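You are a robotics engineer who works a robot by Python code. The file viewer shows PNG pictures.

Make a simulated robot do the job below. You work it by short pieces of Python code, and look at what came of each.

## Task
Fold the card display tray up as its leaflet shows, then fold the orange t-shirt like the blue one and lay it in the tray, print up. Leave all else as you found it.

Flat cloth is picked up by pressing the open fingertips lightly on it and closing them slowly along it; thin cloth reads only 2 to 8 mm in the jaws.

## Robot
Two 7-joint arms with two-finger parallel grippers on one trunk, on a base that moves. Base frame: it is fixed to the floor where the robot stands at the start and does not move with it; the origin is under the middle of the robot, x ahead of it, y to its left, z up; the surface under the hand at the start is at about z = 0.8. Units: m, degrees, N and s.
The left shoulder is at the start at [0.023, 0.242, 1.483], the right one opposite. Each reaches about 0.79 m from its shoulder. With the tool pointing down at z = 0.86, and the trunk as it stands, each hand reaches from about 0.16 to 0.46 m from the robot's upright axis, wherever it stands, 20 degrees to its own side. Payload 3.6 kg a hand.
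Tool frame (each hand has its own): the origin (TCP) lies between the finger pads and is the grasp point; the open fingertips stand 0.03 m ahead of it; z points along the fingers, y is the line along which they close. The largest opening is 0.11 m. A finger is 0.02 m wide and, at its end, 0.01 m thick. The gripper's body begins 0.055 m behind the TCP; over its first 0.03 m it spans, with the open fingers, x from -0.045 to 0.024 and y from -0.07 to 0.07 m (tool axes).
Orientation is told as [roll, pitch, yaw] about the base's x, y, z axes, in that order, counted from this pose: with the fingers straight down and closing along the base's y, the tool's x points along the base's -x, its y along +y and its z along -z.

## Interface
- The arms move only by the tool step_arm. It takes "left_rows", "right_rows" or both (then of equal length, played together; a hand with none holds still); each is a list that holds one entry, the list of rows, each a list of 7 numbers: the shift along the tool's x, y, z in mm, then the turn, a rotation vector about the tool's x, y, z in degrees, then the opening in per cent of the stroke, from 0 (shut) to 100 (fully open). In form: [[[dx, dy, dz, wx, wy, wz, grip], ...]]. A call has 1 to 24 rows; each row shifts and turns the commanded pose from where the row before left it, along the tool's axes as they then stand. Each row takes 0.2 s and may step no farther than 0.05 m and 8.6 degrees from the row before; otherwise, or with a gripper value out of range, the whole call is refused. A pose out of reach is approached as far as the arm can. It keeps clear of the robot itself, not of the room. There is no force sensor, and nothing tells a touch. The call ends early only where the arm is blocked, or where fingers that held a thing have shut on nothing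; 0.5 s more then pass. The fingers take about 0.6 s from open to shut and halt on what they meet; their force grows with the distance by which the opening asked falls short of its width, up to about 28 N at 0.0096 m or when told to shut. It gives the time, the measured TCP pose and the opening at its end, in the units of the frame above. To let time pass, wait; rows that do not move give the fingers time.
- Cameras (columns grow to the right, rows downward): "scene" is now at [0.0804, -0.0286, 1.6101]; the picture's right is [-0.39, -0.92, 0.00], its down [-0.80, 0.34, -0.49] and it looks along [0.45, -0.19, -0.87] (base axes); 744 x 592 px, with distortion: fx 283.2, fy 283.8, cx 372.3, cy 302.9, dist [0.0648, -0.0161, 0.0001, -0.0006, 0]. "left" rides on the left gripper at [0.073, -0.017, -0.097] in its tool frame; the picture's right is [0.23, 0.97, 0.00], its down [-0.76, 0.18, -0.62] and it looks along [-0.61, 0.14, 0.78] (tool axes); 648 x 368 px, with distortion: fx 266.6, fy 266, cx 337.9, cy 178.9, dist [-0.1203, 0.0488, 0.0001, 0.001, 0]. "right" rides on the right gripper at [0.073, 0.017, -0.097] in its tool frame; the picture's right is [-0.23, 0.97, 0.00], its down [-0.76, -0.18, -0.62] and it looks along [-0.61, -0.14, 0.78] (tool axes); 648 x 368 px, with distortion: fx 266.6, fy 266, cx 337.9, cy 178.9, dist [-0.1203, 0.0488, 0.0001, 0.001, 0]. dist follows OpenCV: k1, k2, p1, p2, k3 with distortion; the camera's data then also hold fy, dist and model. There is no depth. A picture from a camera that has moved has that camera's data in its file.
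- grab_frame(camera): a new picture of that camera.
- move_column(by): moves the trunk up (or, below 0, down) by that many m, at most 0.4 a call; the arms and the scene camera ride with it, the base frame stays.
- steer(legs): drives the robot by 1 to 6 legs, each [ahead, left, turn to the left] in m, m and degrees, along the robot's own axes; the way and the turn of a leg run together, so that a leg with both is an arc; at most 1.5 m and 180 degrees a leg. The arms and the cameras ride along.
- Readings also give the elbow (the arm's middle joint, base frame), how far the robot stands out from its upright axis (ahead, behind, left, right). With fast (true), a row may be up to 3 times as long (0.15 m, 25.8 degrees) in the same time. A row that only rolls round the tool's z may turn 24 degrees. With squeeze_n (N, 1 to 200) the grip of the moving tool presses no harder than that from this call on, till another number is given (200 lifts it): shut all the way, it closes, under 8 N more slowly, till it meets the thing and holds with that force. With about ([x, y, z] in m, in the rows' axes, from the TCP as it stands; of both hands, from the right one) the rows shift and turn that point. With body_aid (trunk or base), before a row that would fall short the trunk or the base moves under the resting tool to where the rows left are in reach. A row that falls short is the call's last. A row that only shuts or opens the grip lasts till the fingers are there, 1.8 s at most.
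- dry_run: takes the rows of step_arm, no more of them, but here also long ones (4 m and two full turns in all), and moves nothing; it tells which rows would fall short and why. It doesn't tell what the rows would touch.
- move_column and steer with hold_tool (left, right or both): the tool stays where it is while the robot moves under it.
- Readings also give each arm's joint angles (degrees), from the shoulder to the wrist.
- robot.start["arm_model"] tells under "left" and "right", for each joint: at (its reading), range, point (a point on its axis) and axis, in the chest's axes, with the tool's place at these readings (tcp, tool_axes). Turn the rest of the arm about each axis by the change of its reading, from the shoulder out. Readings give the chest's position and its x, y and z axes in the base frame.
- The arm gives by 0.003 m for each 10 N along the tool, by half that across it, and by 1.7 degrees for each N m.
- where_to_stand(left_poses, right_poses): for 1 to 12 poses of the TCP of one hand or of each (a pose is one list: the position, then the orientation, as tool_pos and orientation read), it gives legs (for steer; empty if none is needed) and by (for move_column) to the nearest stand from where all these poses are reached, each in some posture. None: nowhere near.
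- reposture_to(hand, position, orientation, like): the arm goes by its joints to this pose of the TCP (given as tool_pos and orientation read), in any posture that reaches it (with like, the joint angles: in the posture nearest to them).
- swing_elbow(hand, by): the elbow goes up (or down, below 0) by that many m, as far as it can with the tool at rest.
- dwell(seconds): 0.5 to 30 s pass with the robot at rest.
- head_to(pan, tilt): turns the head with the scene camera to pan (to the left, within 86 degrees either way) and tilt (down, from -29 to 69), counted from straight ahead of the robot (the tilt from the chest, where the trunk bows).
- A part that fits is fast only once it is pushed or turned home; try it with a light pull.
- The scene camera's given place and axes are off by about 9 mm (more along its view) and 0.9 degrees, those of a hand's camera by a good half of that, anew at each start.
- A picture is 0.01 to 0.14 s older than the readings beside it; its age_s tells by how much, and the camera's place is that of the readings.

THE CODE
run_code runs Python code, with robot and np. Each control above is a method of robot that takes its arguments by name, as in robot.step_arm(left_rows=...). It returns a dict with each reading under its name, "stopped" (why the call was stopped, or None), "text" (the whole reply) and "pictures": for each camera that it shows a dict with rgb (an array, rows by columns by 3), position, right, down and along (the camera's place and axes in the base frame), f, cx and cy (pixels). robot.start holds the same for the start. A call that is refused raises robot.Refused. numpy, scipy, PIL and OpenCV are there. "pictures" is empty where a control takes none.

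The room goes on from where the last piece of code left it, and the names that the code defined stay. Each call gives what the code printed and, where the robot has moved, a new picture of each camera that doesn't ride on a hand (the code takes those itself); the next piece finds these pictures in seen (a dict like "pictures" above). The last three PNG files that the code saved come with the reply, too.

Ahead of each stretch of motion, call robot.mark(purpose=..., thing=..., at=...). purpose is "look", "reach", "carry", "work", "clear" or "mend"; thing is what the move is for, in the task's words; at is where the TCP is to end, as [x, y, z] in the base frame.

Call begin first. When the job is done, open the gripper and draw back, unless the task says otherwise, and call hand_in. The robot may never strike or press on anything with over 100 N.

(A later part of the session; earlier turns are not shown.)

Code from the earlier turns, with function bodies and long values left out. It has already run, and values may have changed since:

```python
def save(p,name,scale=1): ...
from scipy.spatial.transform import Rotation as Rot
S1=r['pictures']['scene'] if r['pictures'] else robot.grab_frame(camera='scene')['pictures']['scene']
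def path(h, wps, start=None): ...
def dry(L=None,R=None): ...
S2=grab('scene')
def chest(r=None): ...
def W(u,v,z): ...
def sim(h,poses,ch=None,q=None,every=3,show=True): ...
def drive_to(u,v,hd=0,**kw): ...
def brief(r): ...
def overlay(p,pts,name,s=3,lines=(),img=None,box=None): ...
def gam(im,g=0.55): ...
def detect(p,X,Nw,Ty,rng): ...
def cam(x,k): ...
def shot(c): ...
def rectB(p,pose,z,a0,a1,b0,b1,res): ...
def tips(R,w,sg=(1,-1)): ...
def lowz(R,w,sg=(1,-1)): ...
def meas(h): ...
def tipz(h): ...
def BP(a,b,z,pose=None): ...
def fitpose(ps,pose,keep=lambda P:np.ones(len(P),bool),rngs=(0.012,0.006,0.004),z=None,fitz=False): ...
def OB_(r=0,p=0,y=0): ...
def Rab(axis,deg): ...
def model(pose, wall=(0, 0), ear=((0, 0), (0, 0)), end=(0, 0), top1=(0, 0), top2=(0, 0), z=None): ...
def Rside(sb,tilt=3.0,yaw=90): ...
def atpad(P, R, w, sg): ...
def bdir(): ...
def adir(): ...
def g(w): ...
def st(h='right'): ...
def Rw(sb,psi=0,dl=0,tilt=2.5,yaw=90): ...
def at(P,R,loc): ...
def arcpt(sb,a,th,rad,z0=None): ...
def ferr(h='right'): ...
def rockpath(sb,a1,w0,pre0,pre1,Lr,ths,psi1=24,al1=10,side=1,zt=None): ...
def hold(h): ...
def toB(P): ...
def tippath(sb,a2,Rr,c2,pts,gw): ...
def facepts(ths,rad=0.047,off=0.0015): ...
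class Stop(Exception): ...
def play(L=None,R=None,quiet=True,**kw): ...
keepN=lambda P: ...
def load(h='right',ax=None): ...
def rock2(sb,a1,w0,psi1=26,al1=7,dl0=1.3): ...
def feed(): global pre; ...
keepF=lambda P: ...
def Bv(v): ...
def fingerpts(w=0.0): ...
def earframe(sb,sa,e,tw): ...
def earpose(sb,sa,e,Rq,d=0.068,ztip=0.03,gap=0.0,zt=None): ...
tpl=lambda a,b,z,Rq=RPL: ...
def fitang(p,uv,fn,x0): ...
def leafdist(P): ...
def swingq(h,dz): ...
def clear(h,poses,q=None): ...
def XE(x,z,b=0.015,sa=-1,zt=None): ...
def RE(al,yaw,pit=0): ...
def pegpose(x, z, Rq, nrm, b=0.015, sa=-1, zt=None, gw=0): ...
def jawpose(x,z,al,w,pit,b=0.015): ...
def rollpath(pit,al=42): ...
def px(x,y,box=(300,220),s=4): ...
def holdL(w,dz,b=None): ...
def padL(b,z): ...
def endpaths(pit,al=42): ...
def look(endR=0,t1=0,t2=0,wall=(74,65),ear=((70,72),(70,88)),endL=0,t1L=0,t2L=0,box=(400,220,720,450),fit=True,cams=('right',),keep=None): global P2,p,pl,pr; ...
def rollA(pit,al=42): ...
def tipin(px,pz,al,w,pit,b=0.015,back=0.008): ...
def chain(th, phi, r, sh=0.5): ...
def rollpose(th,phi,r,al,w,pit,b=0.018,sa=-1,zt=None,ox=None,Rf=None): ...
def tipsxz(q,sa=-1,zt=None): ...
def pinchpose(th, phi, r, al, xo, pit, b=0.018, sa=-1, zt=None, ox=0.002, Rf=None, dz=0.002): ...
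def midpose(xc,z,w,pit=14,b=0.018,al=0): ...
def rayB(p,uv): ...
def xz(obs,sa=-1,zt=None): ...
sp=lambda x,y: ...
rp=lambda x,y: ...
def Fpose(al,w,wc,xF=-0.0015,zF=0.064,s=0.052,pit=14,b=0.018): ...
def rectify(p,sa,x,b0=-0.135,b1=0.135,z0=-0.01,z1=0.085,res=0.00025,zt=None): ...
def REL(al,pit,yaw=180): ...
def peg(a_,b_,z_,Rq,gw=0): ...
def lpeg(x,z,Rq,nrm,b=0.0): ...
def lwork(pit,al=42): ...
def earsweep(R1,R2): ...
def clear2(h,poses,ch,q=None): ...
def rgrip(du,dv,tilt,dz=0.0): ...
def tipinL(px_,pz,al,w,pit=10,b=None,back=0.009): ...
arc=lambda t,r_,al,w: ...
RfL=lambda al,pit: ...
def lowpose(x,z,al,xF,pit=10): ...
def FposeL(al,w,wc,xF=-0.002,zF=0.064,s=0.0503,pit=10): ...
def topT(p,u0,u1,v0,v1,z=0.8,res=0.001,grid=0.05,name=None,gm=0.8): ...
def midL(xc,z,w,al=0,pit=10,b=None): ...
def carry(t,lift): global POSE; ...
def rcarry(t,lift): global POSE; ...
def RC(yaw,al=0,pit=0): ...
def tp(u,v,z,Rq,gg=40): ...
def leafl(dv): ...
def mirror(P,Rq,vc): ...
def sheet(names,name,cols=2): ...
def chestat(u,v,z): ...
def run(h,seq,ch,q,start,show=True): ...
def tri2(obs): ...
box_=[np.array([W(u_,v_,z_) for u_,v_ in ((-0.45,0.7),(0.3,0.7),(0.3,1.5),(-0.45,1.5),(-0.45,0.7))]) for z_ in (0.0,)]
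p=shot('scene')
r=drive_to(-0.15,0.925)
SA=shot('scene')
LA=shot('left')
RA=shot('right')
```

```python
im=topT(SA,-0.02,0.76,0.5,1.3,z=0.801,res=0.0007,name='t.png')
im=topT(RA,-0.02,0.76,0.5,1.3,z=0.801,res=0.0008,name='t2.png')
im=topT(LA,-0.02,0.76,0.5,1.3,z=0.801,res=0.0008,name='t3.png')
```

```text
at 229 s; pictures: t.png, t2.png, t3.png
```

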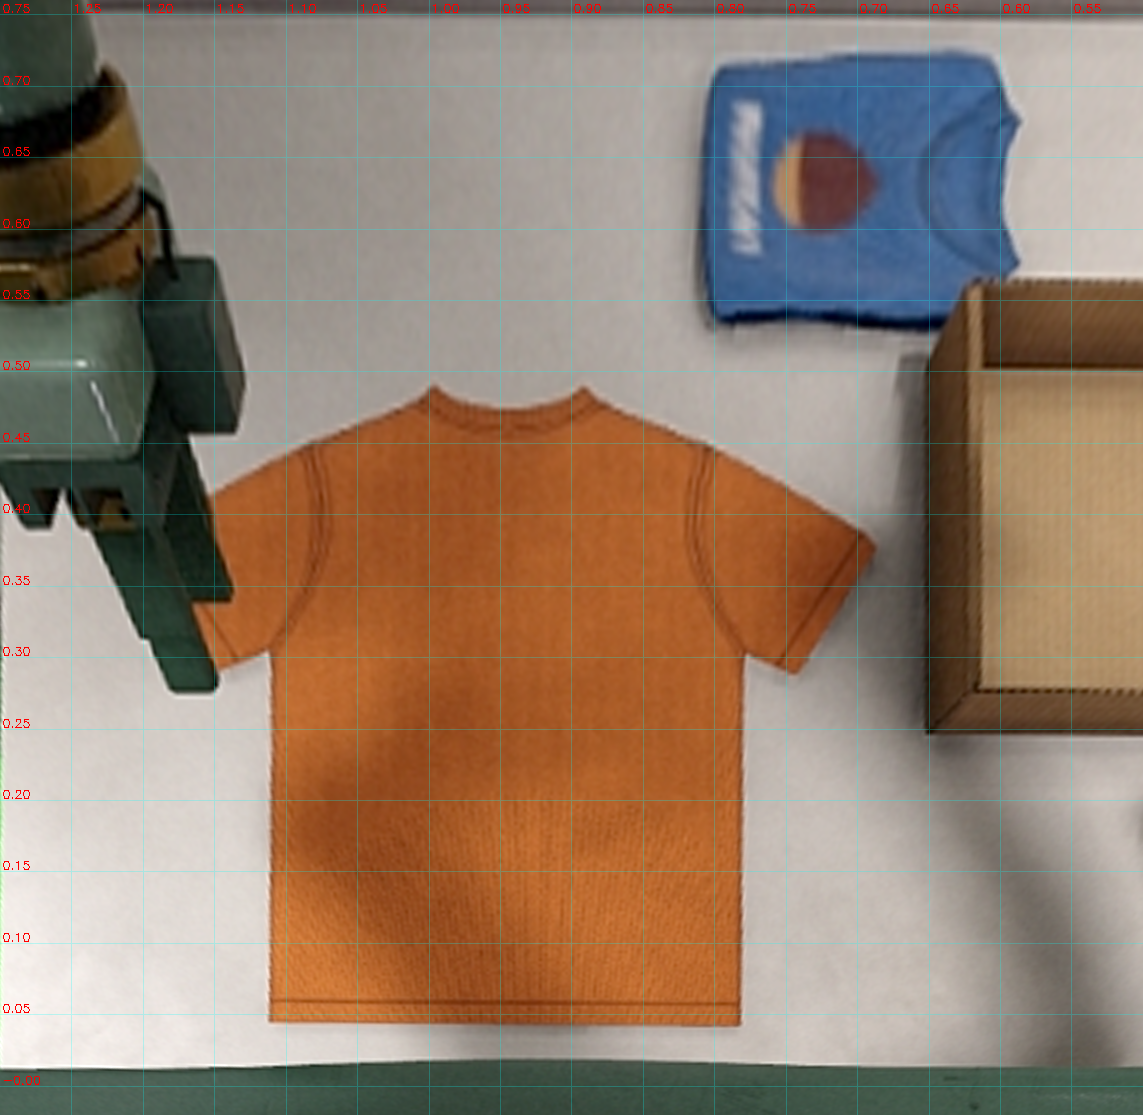

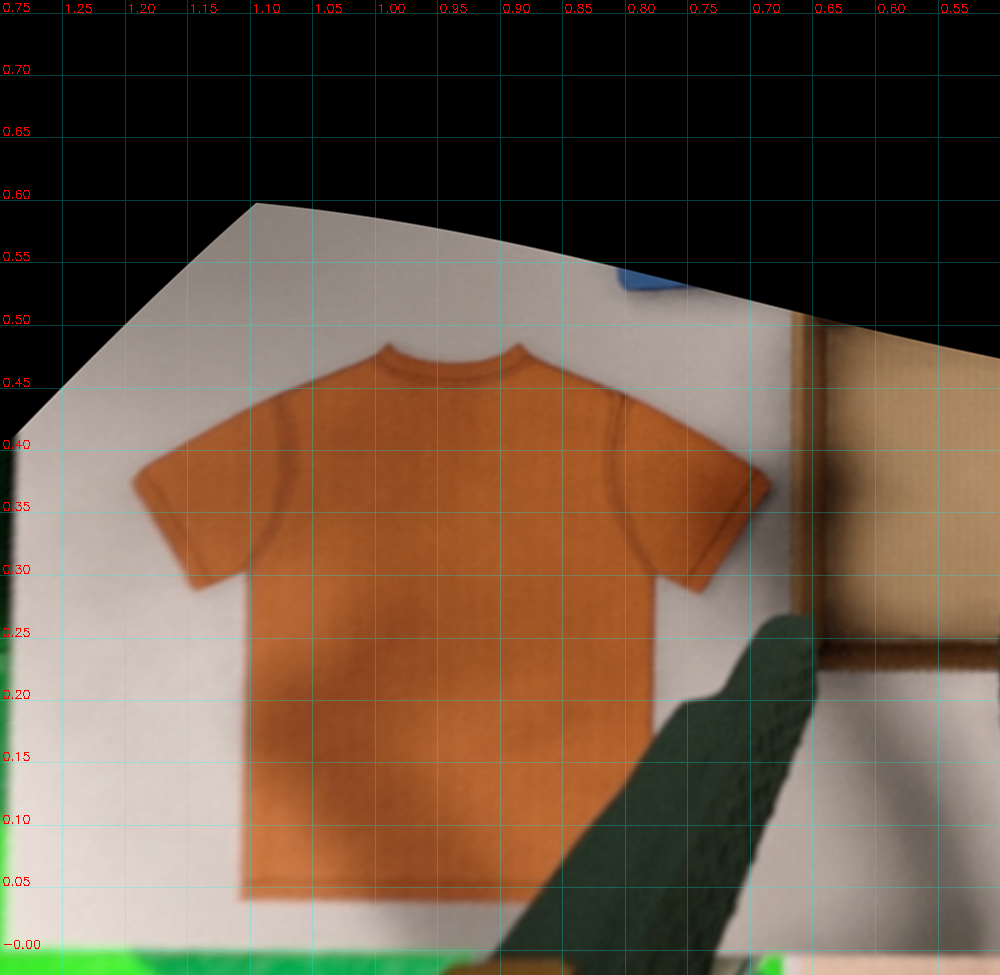

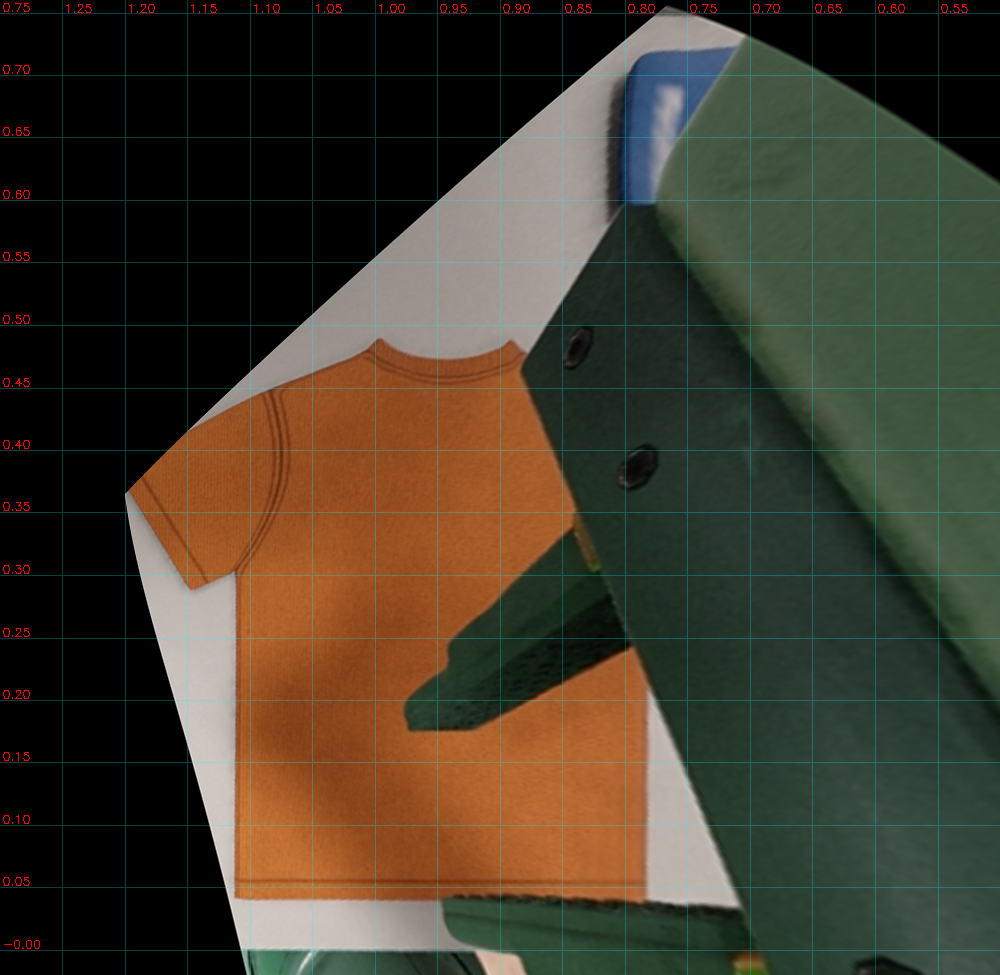

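```python
VC=0.9455
def arc(p0,p1,H,n,R0,R1,gg=0,z0=0.0,z1=0.0):
    # p0,p1: (u,v,z) of fingertip centre; rounded-triangle arc of height H
    out=[]; rv=Rot.from_matrix(R1@R0.T).as_rotvec()
    for i in range(1,n+1):
        t=i/n; s=0.5*t+0.5*(0.5-0.5*np.cos(np.pi*t))
        q=np.array(p0)+(np.array(p1)-np.array(p0))*s; q[2]+=H*np.sin(np.pi*s)
        out.append(tp(*q,Rot.from_rotvec(rv*s).as_matrix()@R0,gg))
    return out
RRf=RC(90,0,0); RLn=RC(-90,0,0)
Rin=path('right',[tp(0.365,0.70,0.93,RC(100,0,3),g(0.036)),tp(0.370,0.716,0.83,RRf,g(0.036))])
Lin=path('left',[tp(0.09,0.82,0.89,RC(-90,0,-4),g(0.036)),tp(0.068,0.794,0.83,RLn,g(0.036))])
print(len(Rin),len(Lin))
Rarc=arc((0.370,0.716,0.80),(0.370,0.975,0.815),0.105,12,RRf,RC(90,0,25))
Larc=arc((0.083,0.794,0.80),(0.083,0.903,0.815),0.045,12,RLn,RC(-90,-40,0))
q,_=sim('right',Rin+Rarc,every=3); q,_=sim('left',Lin+Larc,every=3)
n=max(len(Rin),len(Lin))
Rin_=Rin+[Rin[-1]]*(n-len(Rin)); Lin_=Lin+[Lin[-1]]*(n-len(Lin))
_=dry(Lin_+Larc,Rin_+Rarc)
clear2('right',Rin+Rarc,chest())
```

```text
14 9
0 [0.339 0.549 1.169] q [ 112   66 -102  101  120  -99 -109] err 0.0000 elb [0.04 0.41 1.33] wr [0.29 0.55 1.35]
3 [0.347 0.594 1.106] q [ 106   59 -106  101  114  -92  -81] err 0.0000 elb [0.08 0.43 1.32] wr [0.31 0.6  1.29]
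6 [0.354 0.64  1.043] q [  99   50 -108   96  110  -85  -57] err 0.0000 elb [0.11 0.47 1.3 ] wr [0.33 0.65 1.23]
9 [0.361 0.685 0.981] q [  92   40 -110   88  108  -79  -35] err 0.0000 elb [0.15 0.51 1.27] wr [0.35 0.69 1.17]
12 [0.368 0.711 0.893] q [  81   31 -109   73  106  -72  -27] err 0.0000 elb [0.17 0.55 1.22] wr [0.36 0.71 1.08]
15 [0.368 0.746 0.869] q [  78   25 -109   70  101  -69  -21] err 0.0000 elb [0.17 0.58 1.2 ] wr [0.36 0.75 1.06]
18 [0.365 0.818 0.935] q [  86   22 -110   82   96  -74   -2] err 0.0000 elb [0.19 0.6  1.24] wr [0.33 0.82 1.12]
21 [0.361 0.899 0.923] q [  83   10 -110   79   84  -73   11] err 0.0000 elb [0.2  0.66 1.22] wr [0.3 0.9 1.1]
24 [0.358 0.962 0.858] q [  73   -3 -111   62   71  -68   14] err 0.0000 elb [0.18 0.73 1.17] wr [0.28 0.96 1.03]
25 [0.357 0.975 0.842] q [  70   -6 -111   57   68  -67   14] err 0.0000 elb [0.17 0.75 1.15] wr [0.28 0.97 1.01]
0 [0.174 1.035 1.05 ] q [  82   33  -88  113  136 -113   29] err 0.0000 elb [0.16 1.31 1.24] wr [0.24 1.04 1.23]
3 [0.133 0.928 0.985] q [  73   14  -93  110  115 -107   41] err 0.0000 elb [0.18 1.22 1.18] wr [0.17 0.93 1.17]
6 [0.092 0.82  0.92 ] q [  64   -7  -99   95   97 -105   47] err 0.0000 elb [0.15 1.1  1.14] wr [0.11 0.82 1.11]
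9 [0.083 0.801 0.838] q [  52  -10 -103   83   78  -96   39] err 0.0000 elb [0.11 1.09 1.09] wr [0.08 0.81 1.03]
12 [0.083 0.832 0.869] q [  54    2 -101  101   73  -91   40] err 0.0000 elb [0.13 1.15 1.09] wr [0.08 0.87 1.06]
15 [0.083 0.872 0.879] q [ 51  18 -98 114  61 -76  32] err 0.0000 elb [0.11 1.24 1.08] wr [0.08 0.95 1.05]
18 [0.083 0.908 0.854] q [ 45  30 -97 114  51 -54  16] err 0.0000 elb [0.07 1.3  1.07] wr [0.08 1.02 1.01]
20 [0.083 0.922 0.838] q [ 43  34 -98 112  48 -42   8] err 0.0000 elb [0.06 1.32 1.07] wr [0.08 1.04 0.98]
every row is in reach
  leaflet dist 0.183 at elb [0.17 0.57 1.2 ] ikerr 0.0000 last q [  70.   -6. -111.   57.   68.  -67.   14.]
at 229 s; pictures: scene
```

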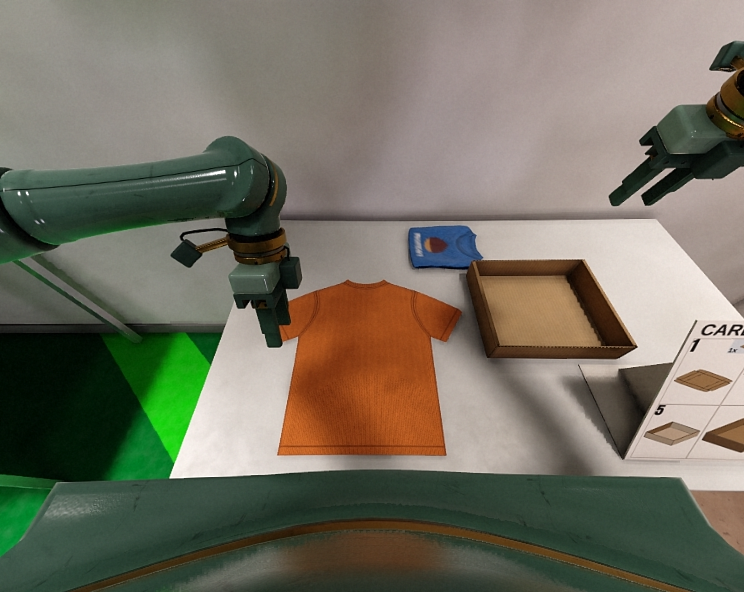

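```python
Rin=path('right',[tp(0.365,0.70,0.93,RC(100,0,3),g(0.036)),tp(0.370,0.716,0.825,RRf,g(0.036))])
Lin=path('left',[(*tp(0.09,0.82,0.89,RC(-90,0,-4),g(0.036)),len(Rin)-3),(*tp(0.068,0.794,0.825,RLn,g(0.036)),3)])
robot.mark(purpose='reach',thing='orange t-shirt: right sleeve and right hem corner',at=Rin[-1][0].tolist())
r=play(Lin,Rin,quiet=False)
def fing(h,z=0.802,w=None):
    p_,R_,w_=meas(h); w_=w_ if w is None else w; out=[]
    for s in(1,-1):
        Q=np.array([[.01,s*w_/2,.03],[.01,s*(w_/2+.008),.03],[-.01,s*(w_/2+.008),.03],[-.01,s*w_/2,.03],[.01,s*w_/2,.03]])@R_.T+p_
        out.append(Q.copy()); Q[:,2]=z; out.append(Q)
    return out
pl=shot('left'); pr=shot('right')
overlay(pl,[],'l.png',2,lines=fing('left')); overlay(pr,[],'r.png',2,lines=fing('right'));
```

```text
stopped: None t 232.6 chest [-0.129  0.927  1.293]
  left [0.0681 0.7941 0.8552] [  0.1  -0.1 -89.9] w 0.0376 err mm [0.1 0.1 0.2] deg 0.2 elb [0.12 1.07 1.11] q [  57  -13 -107   85   84  -97   46]
  right [0.3704 0.7164 0.8547] [-0.1  0.  90.1] w 0.035 err mm [ 0.4  0.4 -0.3] deg 0.1 elb [0.17 0.58 1.2 ] q [  79   26 -114   65  108  -67  -30]
at 233 s; pictures: scene, l.png, r.png
```

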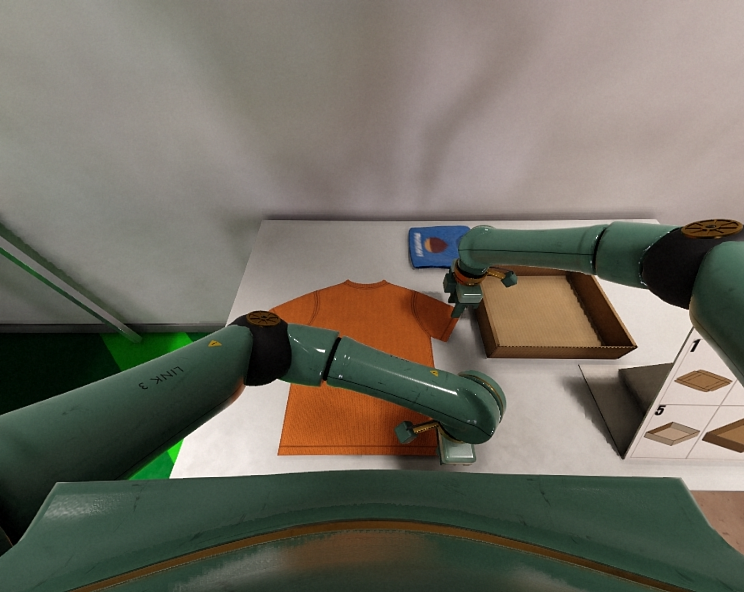

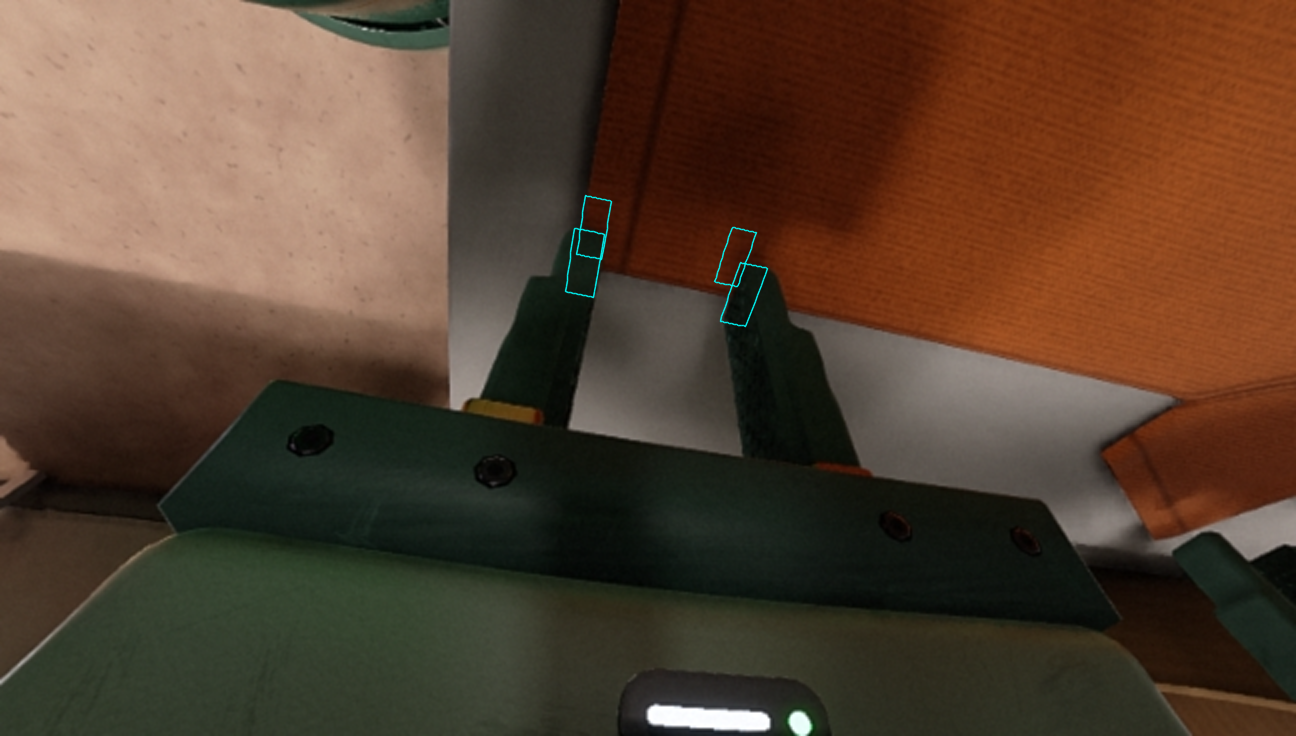

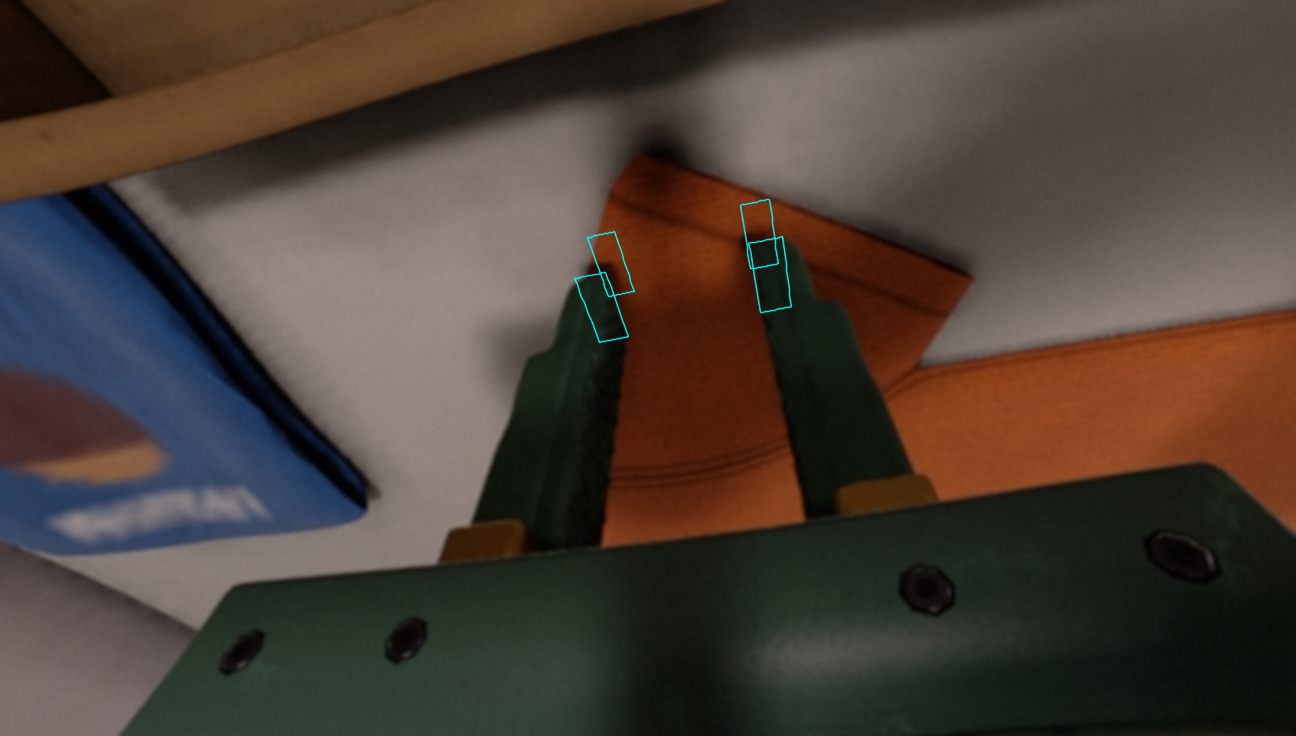

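```python
Rd=path('right',[(*tp(0.3705,0.716,0.806,RRf,g(0.036)),1),(*tp(0.3705,0.716,0.7995,RRf,g(0.036)),2)])
Ld=path('left',[(*tp(0.070,0.793,0.807,RLn,g(0.036)),1),(*tp(0.070,0.793,0.801,RLn,g(0.036)),2)])
robot.mark(purpose='reach',thing='orange t-shirt: right sleeve and right hem corner',at=Rd[-1][0].tolist())
r=play(Ld,Rd); st('right'); st('left')
```

```text
w 0.035 err [0.  0.7 1.6] tip [np.float64(0.8011), np.float64(0.8011)] rot [0.  0.  0.1] t 233.8
w 0.0338 err [ 0.1 -0.2  1.6] tip [np.float64(0.8026), np.float64(0.8026)] rot [-0.1 -0.  -0. ] t 233.8
at 234 s; pictures: scene
```

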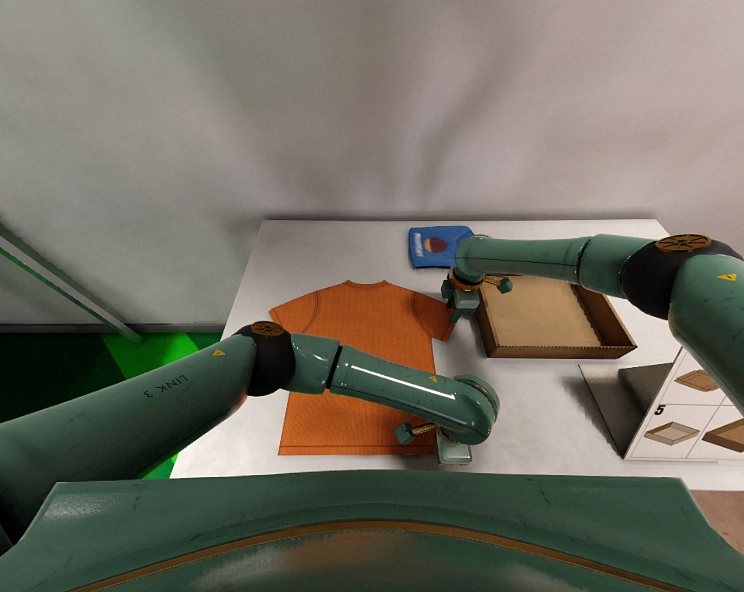

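```python
def pinch(u,v,z,Rq,w0,du=0,dv=0,n=7):
    return [tp(u+du*i/n,v+dv*i/n,z,Rq,g(w0*(1-i/n))) for i in range(1,n+1)]+[tp(u+du,v+dv,z,Rq,0)]
Rc_=pinch(0.3705,0.716,0.7995,RRf,0.035,du=-0.003); Lc_=pinch(0.070,0.793,0.801,RLn,0.034,du=0.013)
robot.mark(purpose='work',thing='orange t-shirt: pinch right sleeve and hem corner',at=Rc_[-1][0].tolist())
r=play(Lc_,Rc_,squeeze_n=200); st('right'); st('left')
pl=shot('left'); pr=shot('right')
save(pl,'l.png',2); save(pr,'r.png',2)
```

```text
w 0.0032 err [0.4 1.2 1.5] tip [np.float64(0.801), np.float64(0.801)] rot [ 0.  -0.1  0.1] t 235.5
w 0.0065 err [-0.7  0.   1.8] tip [np.float64(0.8027), np.float64(0.8028)] rot [-0.3  0.2 -0. ] t 235.5
at 236 s; pictures: scene, l.png, r.png
```

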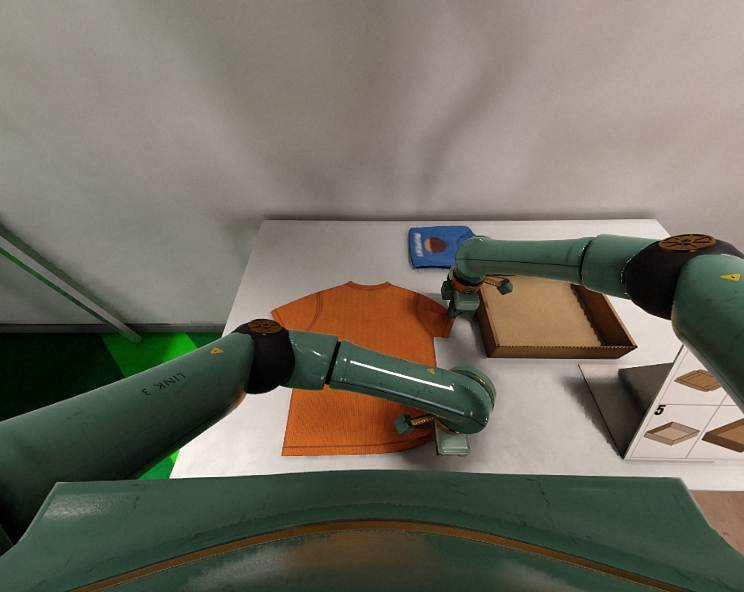

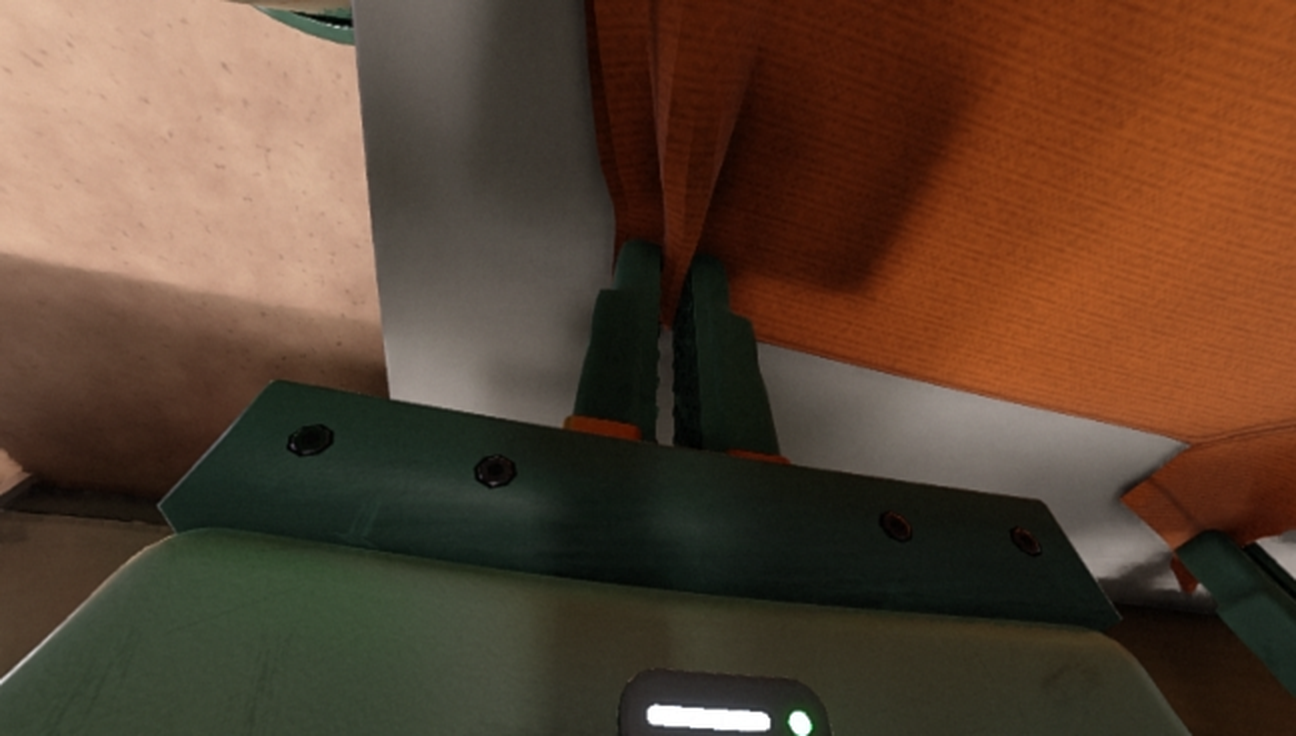

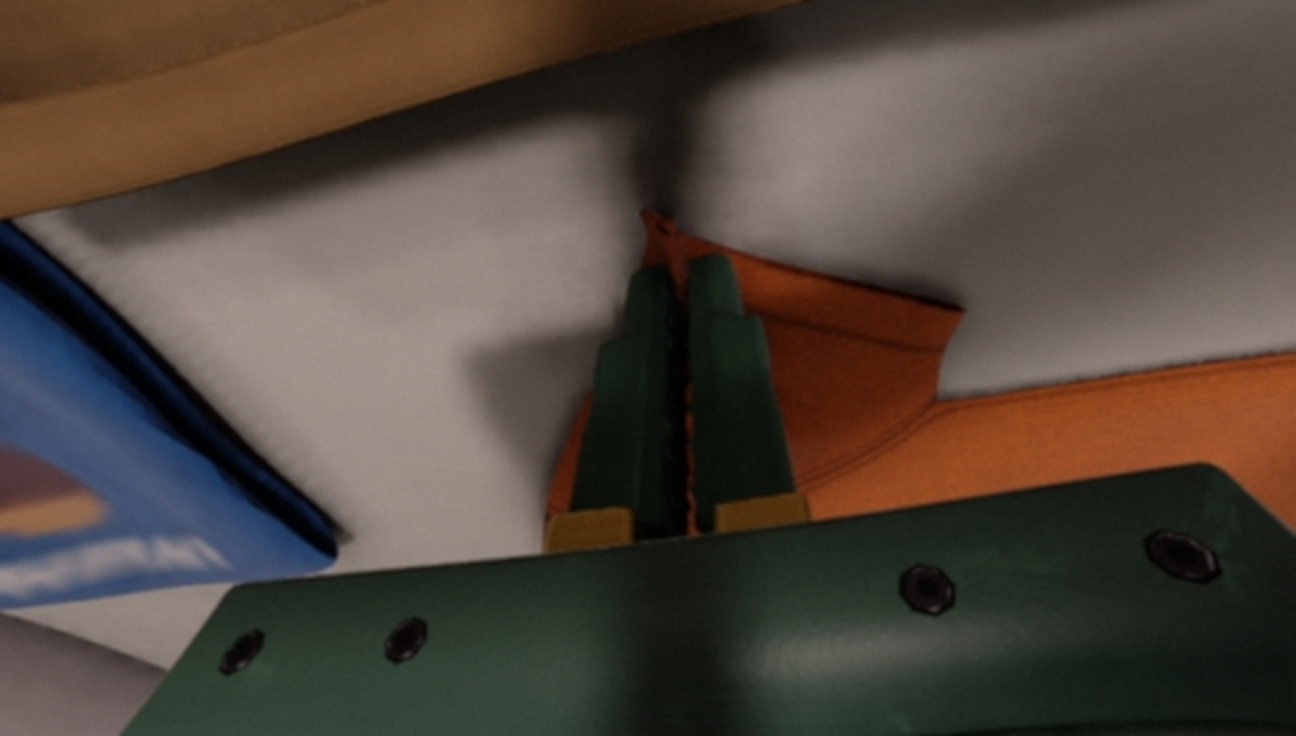

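```python
S=shot('scene'); im=topT(S,-0.02,0.56,0.6,1.3,z=0.801,res=0.0007,name='t.png')
```

```text
at 236 s; pictures: t.png
```

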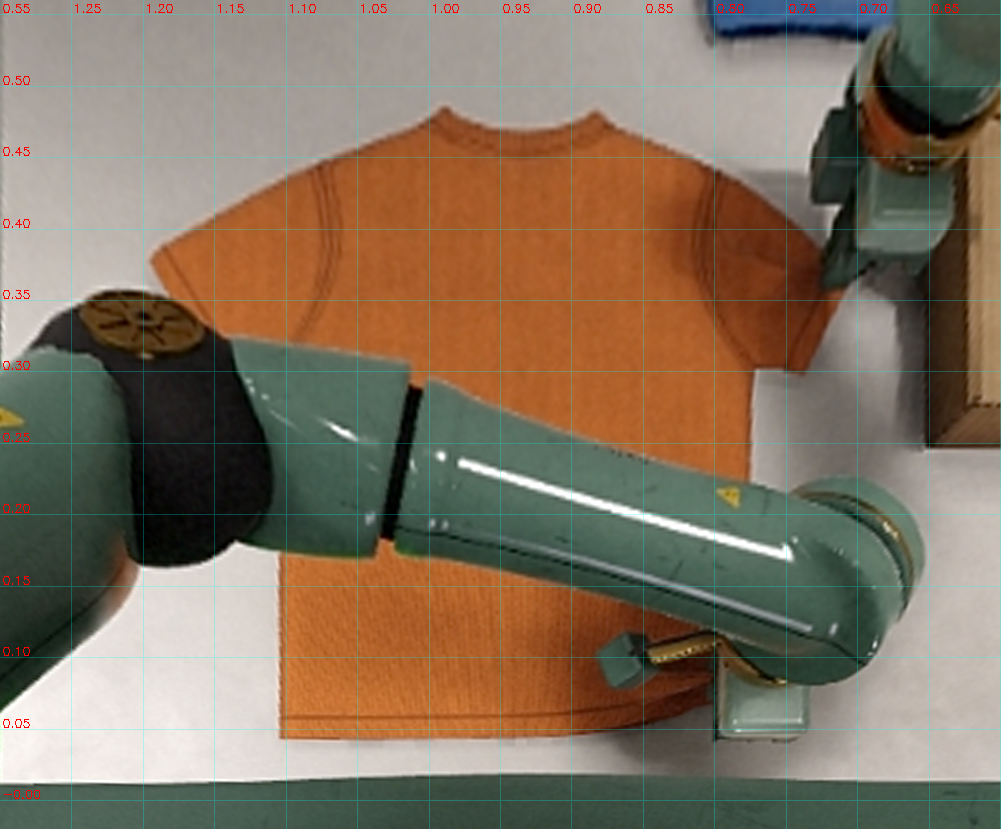

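```python
def curve(keys,n,gg=0):
    # keys: list of (u,v,z,yaw,al,pit); smooth interpolation through them, n rows
    from scipy.interpolate import PchipInterpolator
    K=np.array(keys,float); f=PchipInterpolator(np.linspace(0,1,len(K)),K)
    return [tp(*x[:3],RC(*x[3:6]),gg if len(x)<7 else g(x[6])) for x in f(np.linspace(0,1,n+1)[1:])]
Ra=curve([(0.3675,0.716,0.7995,90,0,0),(0.3675,0.735,0.838,90,-6,1),(0.3675,0.785,0.89,90,-16,4),(0.3675,0.85,0.915,90,-26,8)],9)
La=curve([(0.083,0.793,0.801,-90,0,0),(0.083,0.798,0.826,-90,-16,0),(0.083,0.818,0.852,-90,-36,0),(0.083,0.85,0.865,-90,-55,0)],9)
_=dry(La,Ra); sim('right',Ra,every=4); sim('left',La,every=4)
robot.mark(purpose='work',thing='orange t-shirt: fold right side in',at=Ra[-1][0].tolist())
r=play(La,Ra,quiet=False)
pl=shot('left'); pr=shot('right'); S=shot('scene')
save(pl,'l.png',2); save(pr,'r.png',2); overlay(S,[],'s.png',4,box=(240,230,540,480));
```

```text
every row is in reach
0 [0.367 0.72  0.841] q [  77   24 -113   62  106  -67  -28] err 0.0000 elb [0.17 0.59 1.19] wr [0.37 0.73 1.03]
4 [0.366 0.772 0.904] q [  85   17 -116   71  104  -83   -6] err 0.0000 elb [0.19 0.62 1.23] wr [0.36 0.81 1.09]
8 [0.363 0.863 0.942] q [  86   -2 -117   61  109 -101    9] err 0.0000 elb [0.2  0.73 1.24] wr [0.34 0.95 1.11]
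0 [0.083 0.796 0.839] q [  55  -10 -106   84   78  -89   39] err 0.0000 elb [0.12 1.09 1.1 ] wr [0.08 0.81 1.03]
4 [0.083 0.824 0.871] q [  53   11 -102  106   57  -66   32] err 0.0000 elb [0.12 1.2  1.08] wr [0.08 0.92 1.04]
8 [0.083 0.875 0.882] q [  46   31 -101  112   40  -26   10] err 0.0000 elb [0.07 1.31 1.08] wr [0.08 1.03 0.99]
stopped: None t 239.0 chest [-0.129  0.927  1.293]
  left [0.0842 0.8756 0.8819] [  0.1 -55.1 -90.2] w 0.0034 err mm [ 1.2  1.  -0.3] deg 0.2 elb [0.07 1.31 1.08] q [  45   31 -100  112   41  -26    9]
  right [0.3632 0.8637 0.9418] [-8. 26. 90.] w 0.0032 err mm [-0.1  0.7  0.1] deg 0.0 elb [0.2  0.74 1.25] q [  90   -4 -124   62  114  -95    7]
at 239 s; pictures: scene, l.png, r.png, s.png
```

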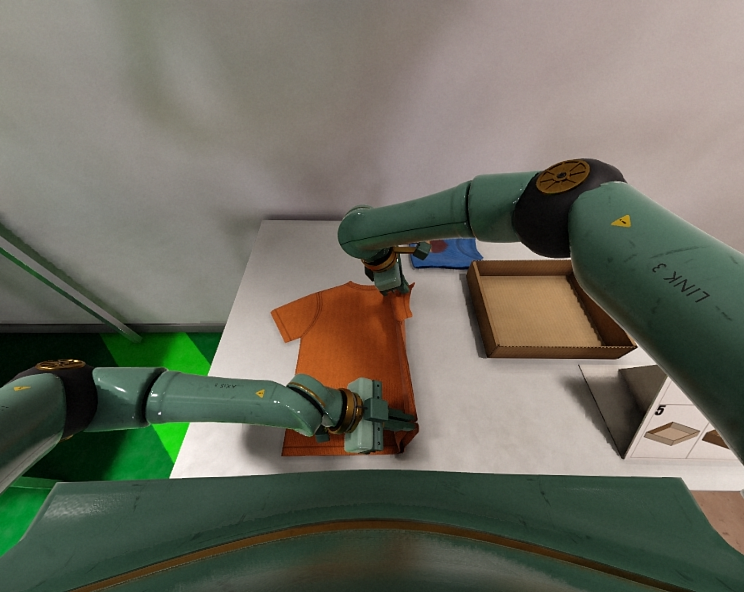

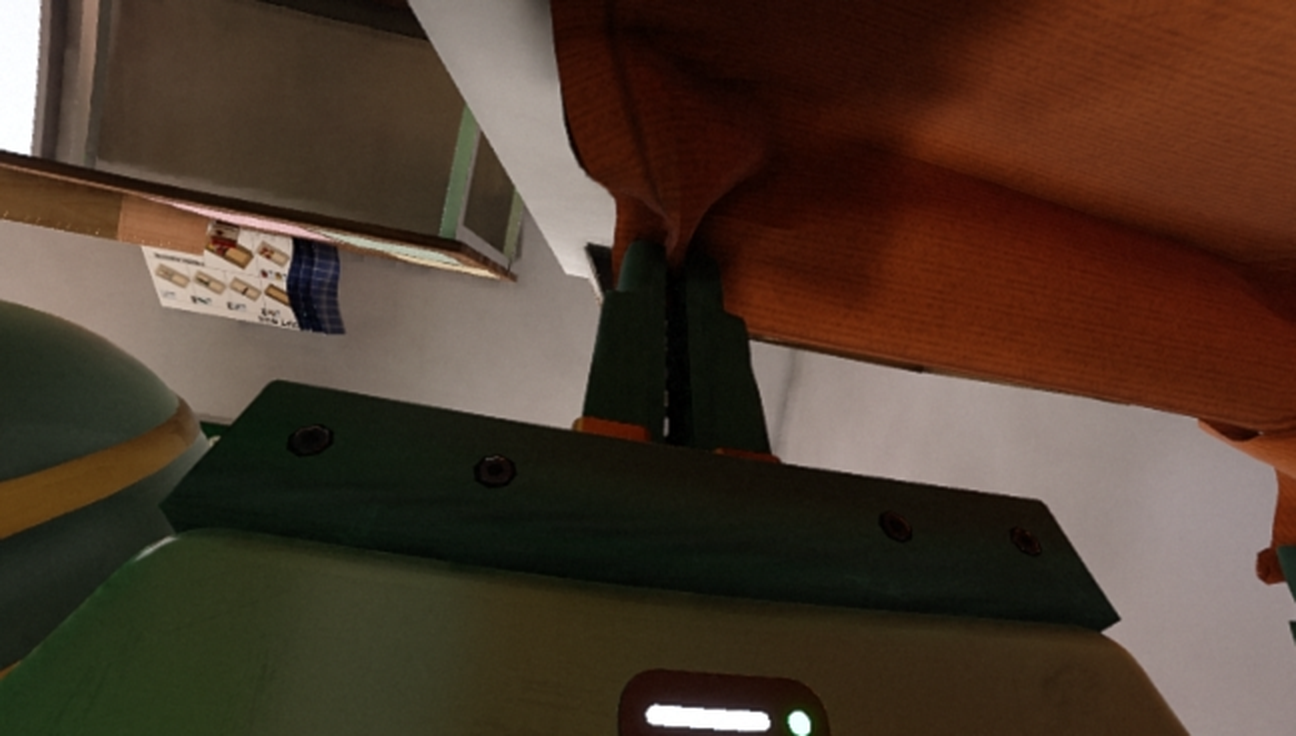

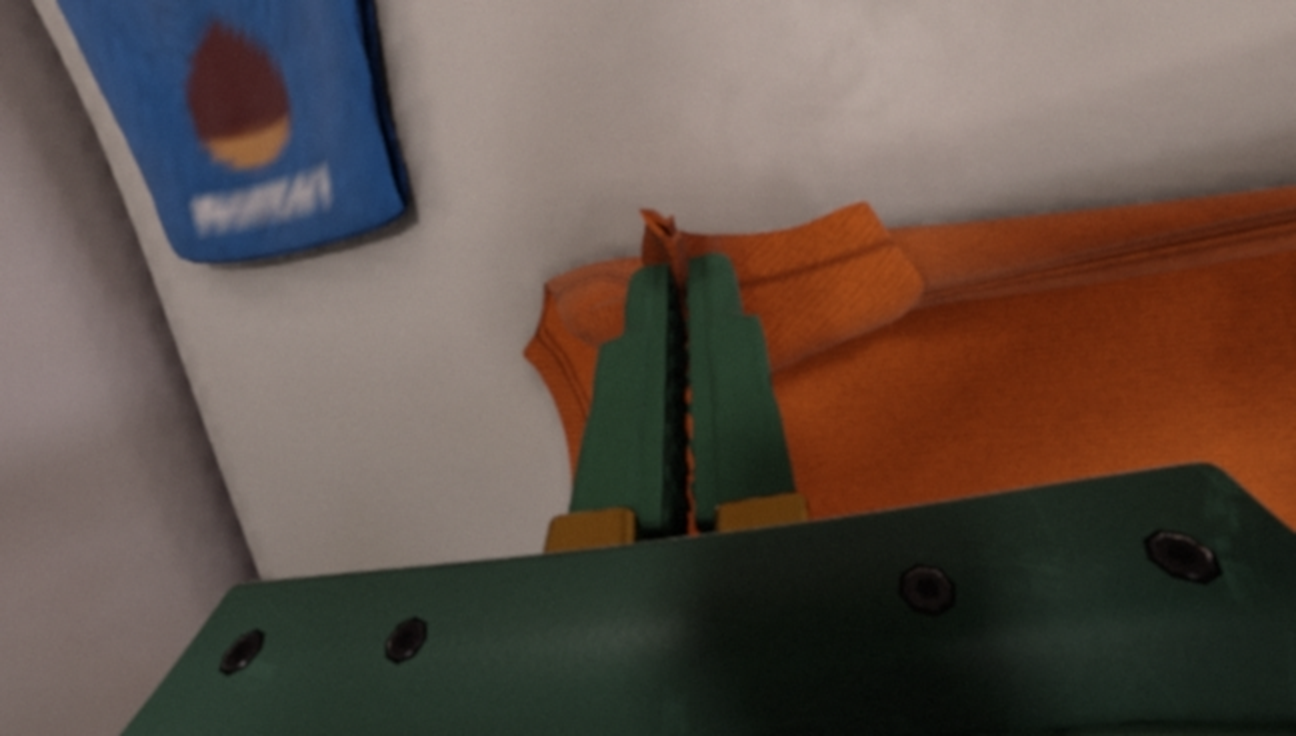

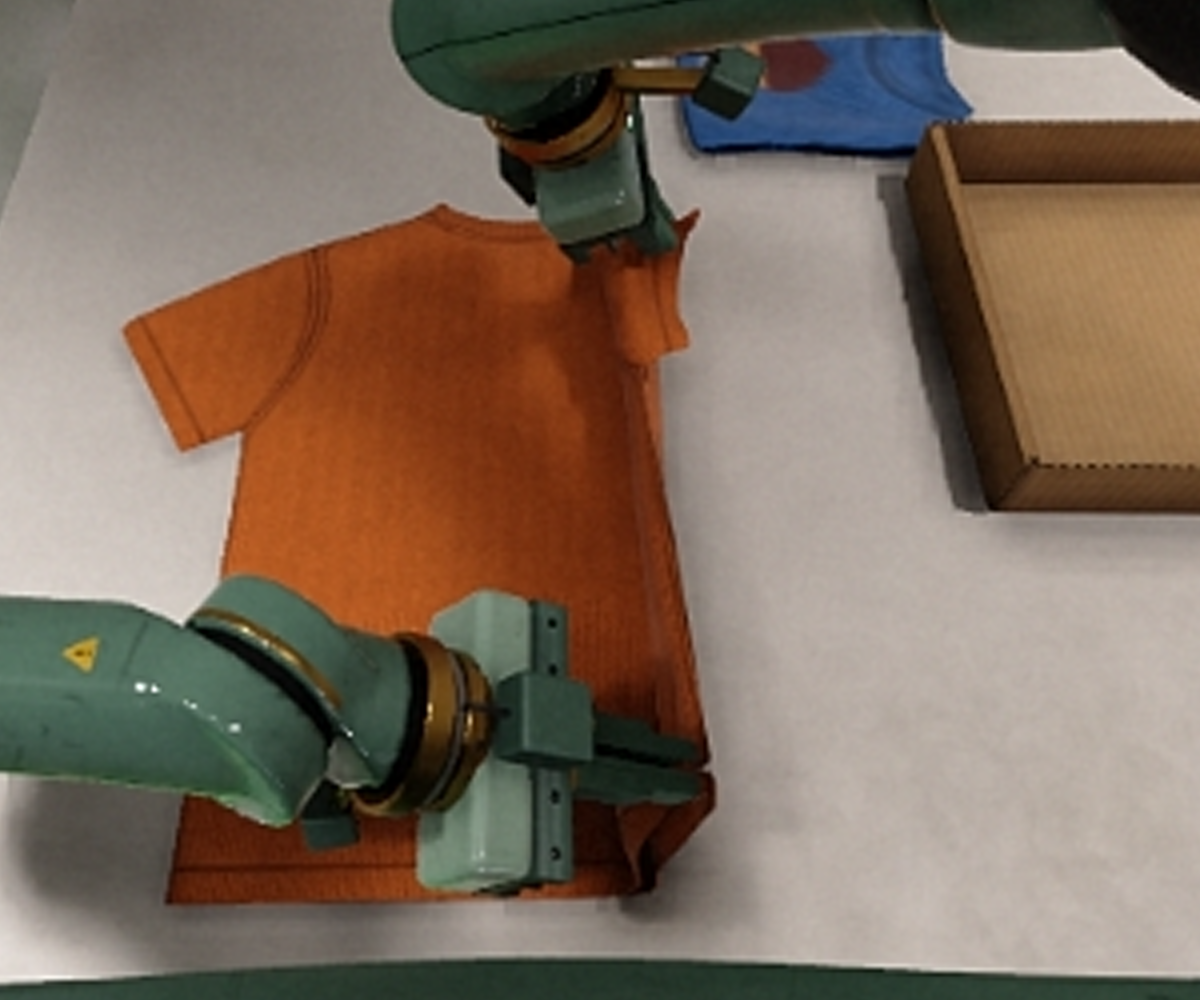

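```python
im=topT(S,-0.02,0.56,0.6,1.3,z=0.801,res=0.0007,name='t.png')
im=topT(pr,-0.02,0.56,0.6,1.3,z=0.801,res=0.0007,name='t2.png')
Rb=curve([(0.3675,0.85,0.915,90,-26,8),(0.3675,0.895,0.90,90,-24,13),(0.3675,0.935,0.862,90,-19,19),(0.3675,0.958,0.825,90,-15,23)],8)
Lb=curve([(0.083,0.85,0.865,-90,-55,0),(0.082,0.868,0.856,-90,-57,0),(0.081,0.884,0.840,-90,-55,0),(0.080,0.894,0.824,-90,-51,0)],8)
_=dry(Lb,Rb); sim('right',Rb,every=4); sim('left',Lb,every=4)
```

```text
every row is in reach
0 [0.362 0.88  0.938] q [  89   -6 -123   60  111  -95    8] err 0.0000 elb [0.2  0.75 1.25] wr [0.33 0.96 1.11]
4 [0.358 0.941 0.894] q [  79  -12 -119   53   94  -88   11] err 0.0000 elb [0.18 0.78 1.2 ] wr [0.3  1.   1.06]
7 [0.356 0.965 0.852] q [  71  -15 -116   46   80  -80   10] err 0.0000 elb [0.16 0.79 1.16] wr [0.28 1.01 1.02]
0 [0.083 0.882 0.879] q [  45   32 -101  112   41  -23    7] err 0.0000 elb [0.07 1.31 1.08] wr [0.08 1.04 0.98]
4 [0.081 0.907 0.859] q [  45   35 -103  110   41  -18    3] err 0.0000 elb [0.06 1.33 1.08] wr [0.08 1.06 0.97]
7 [0.08  0.917 0.843] q [  45   35 -104  109   42  -22    4] err 0.0000 elb [0.06 1.33 1.08] wr [0.08 1.07 0.96]
at 240 s; pictures: scene, t.png, t2.png
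```

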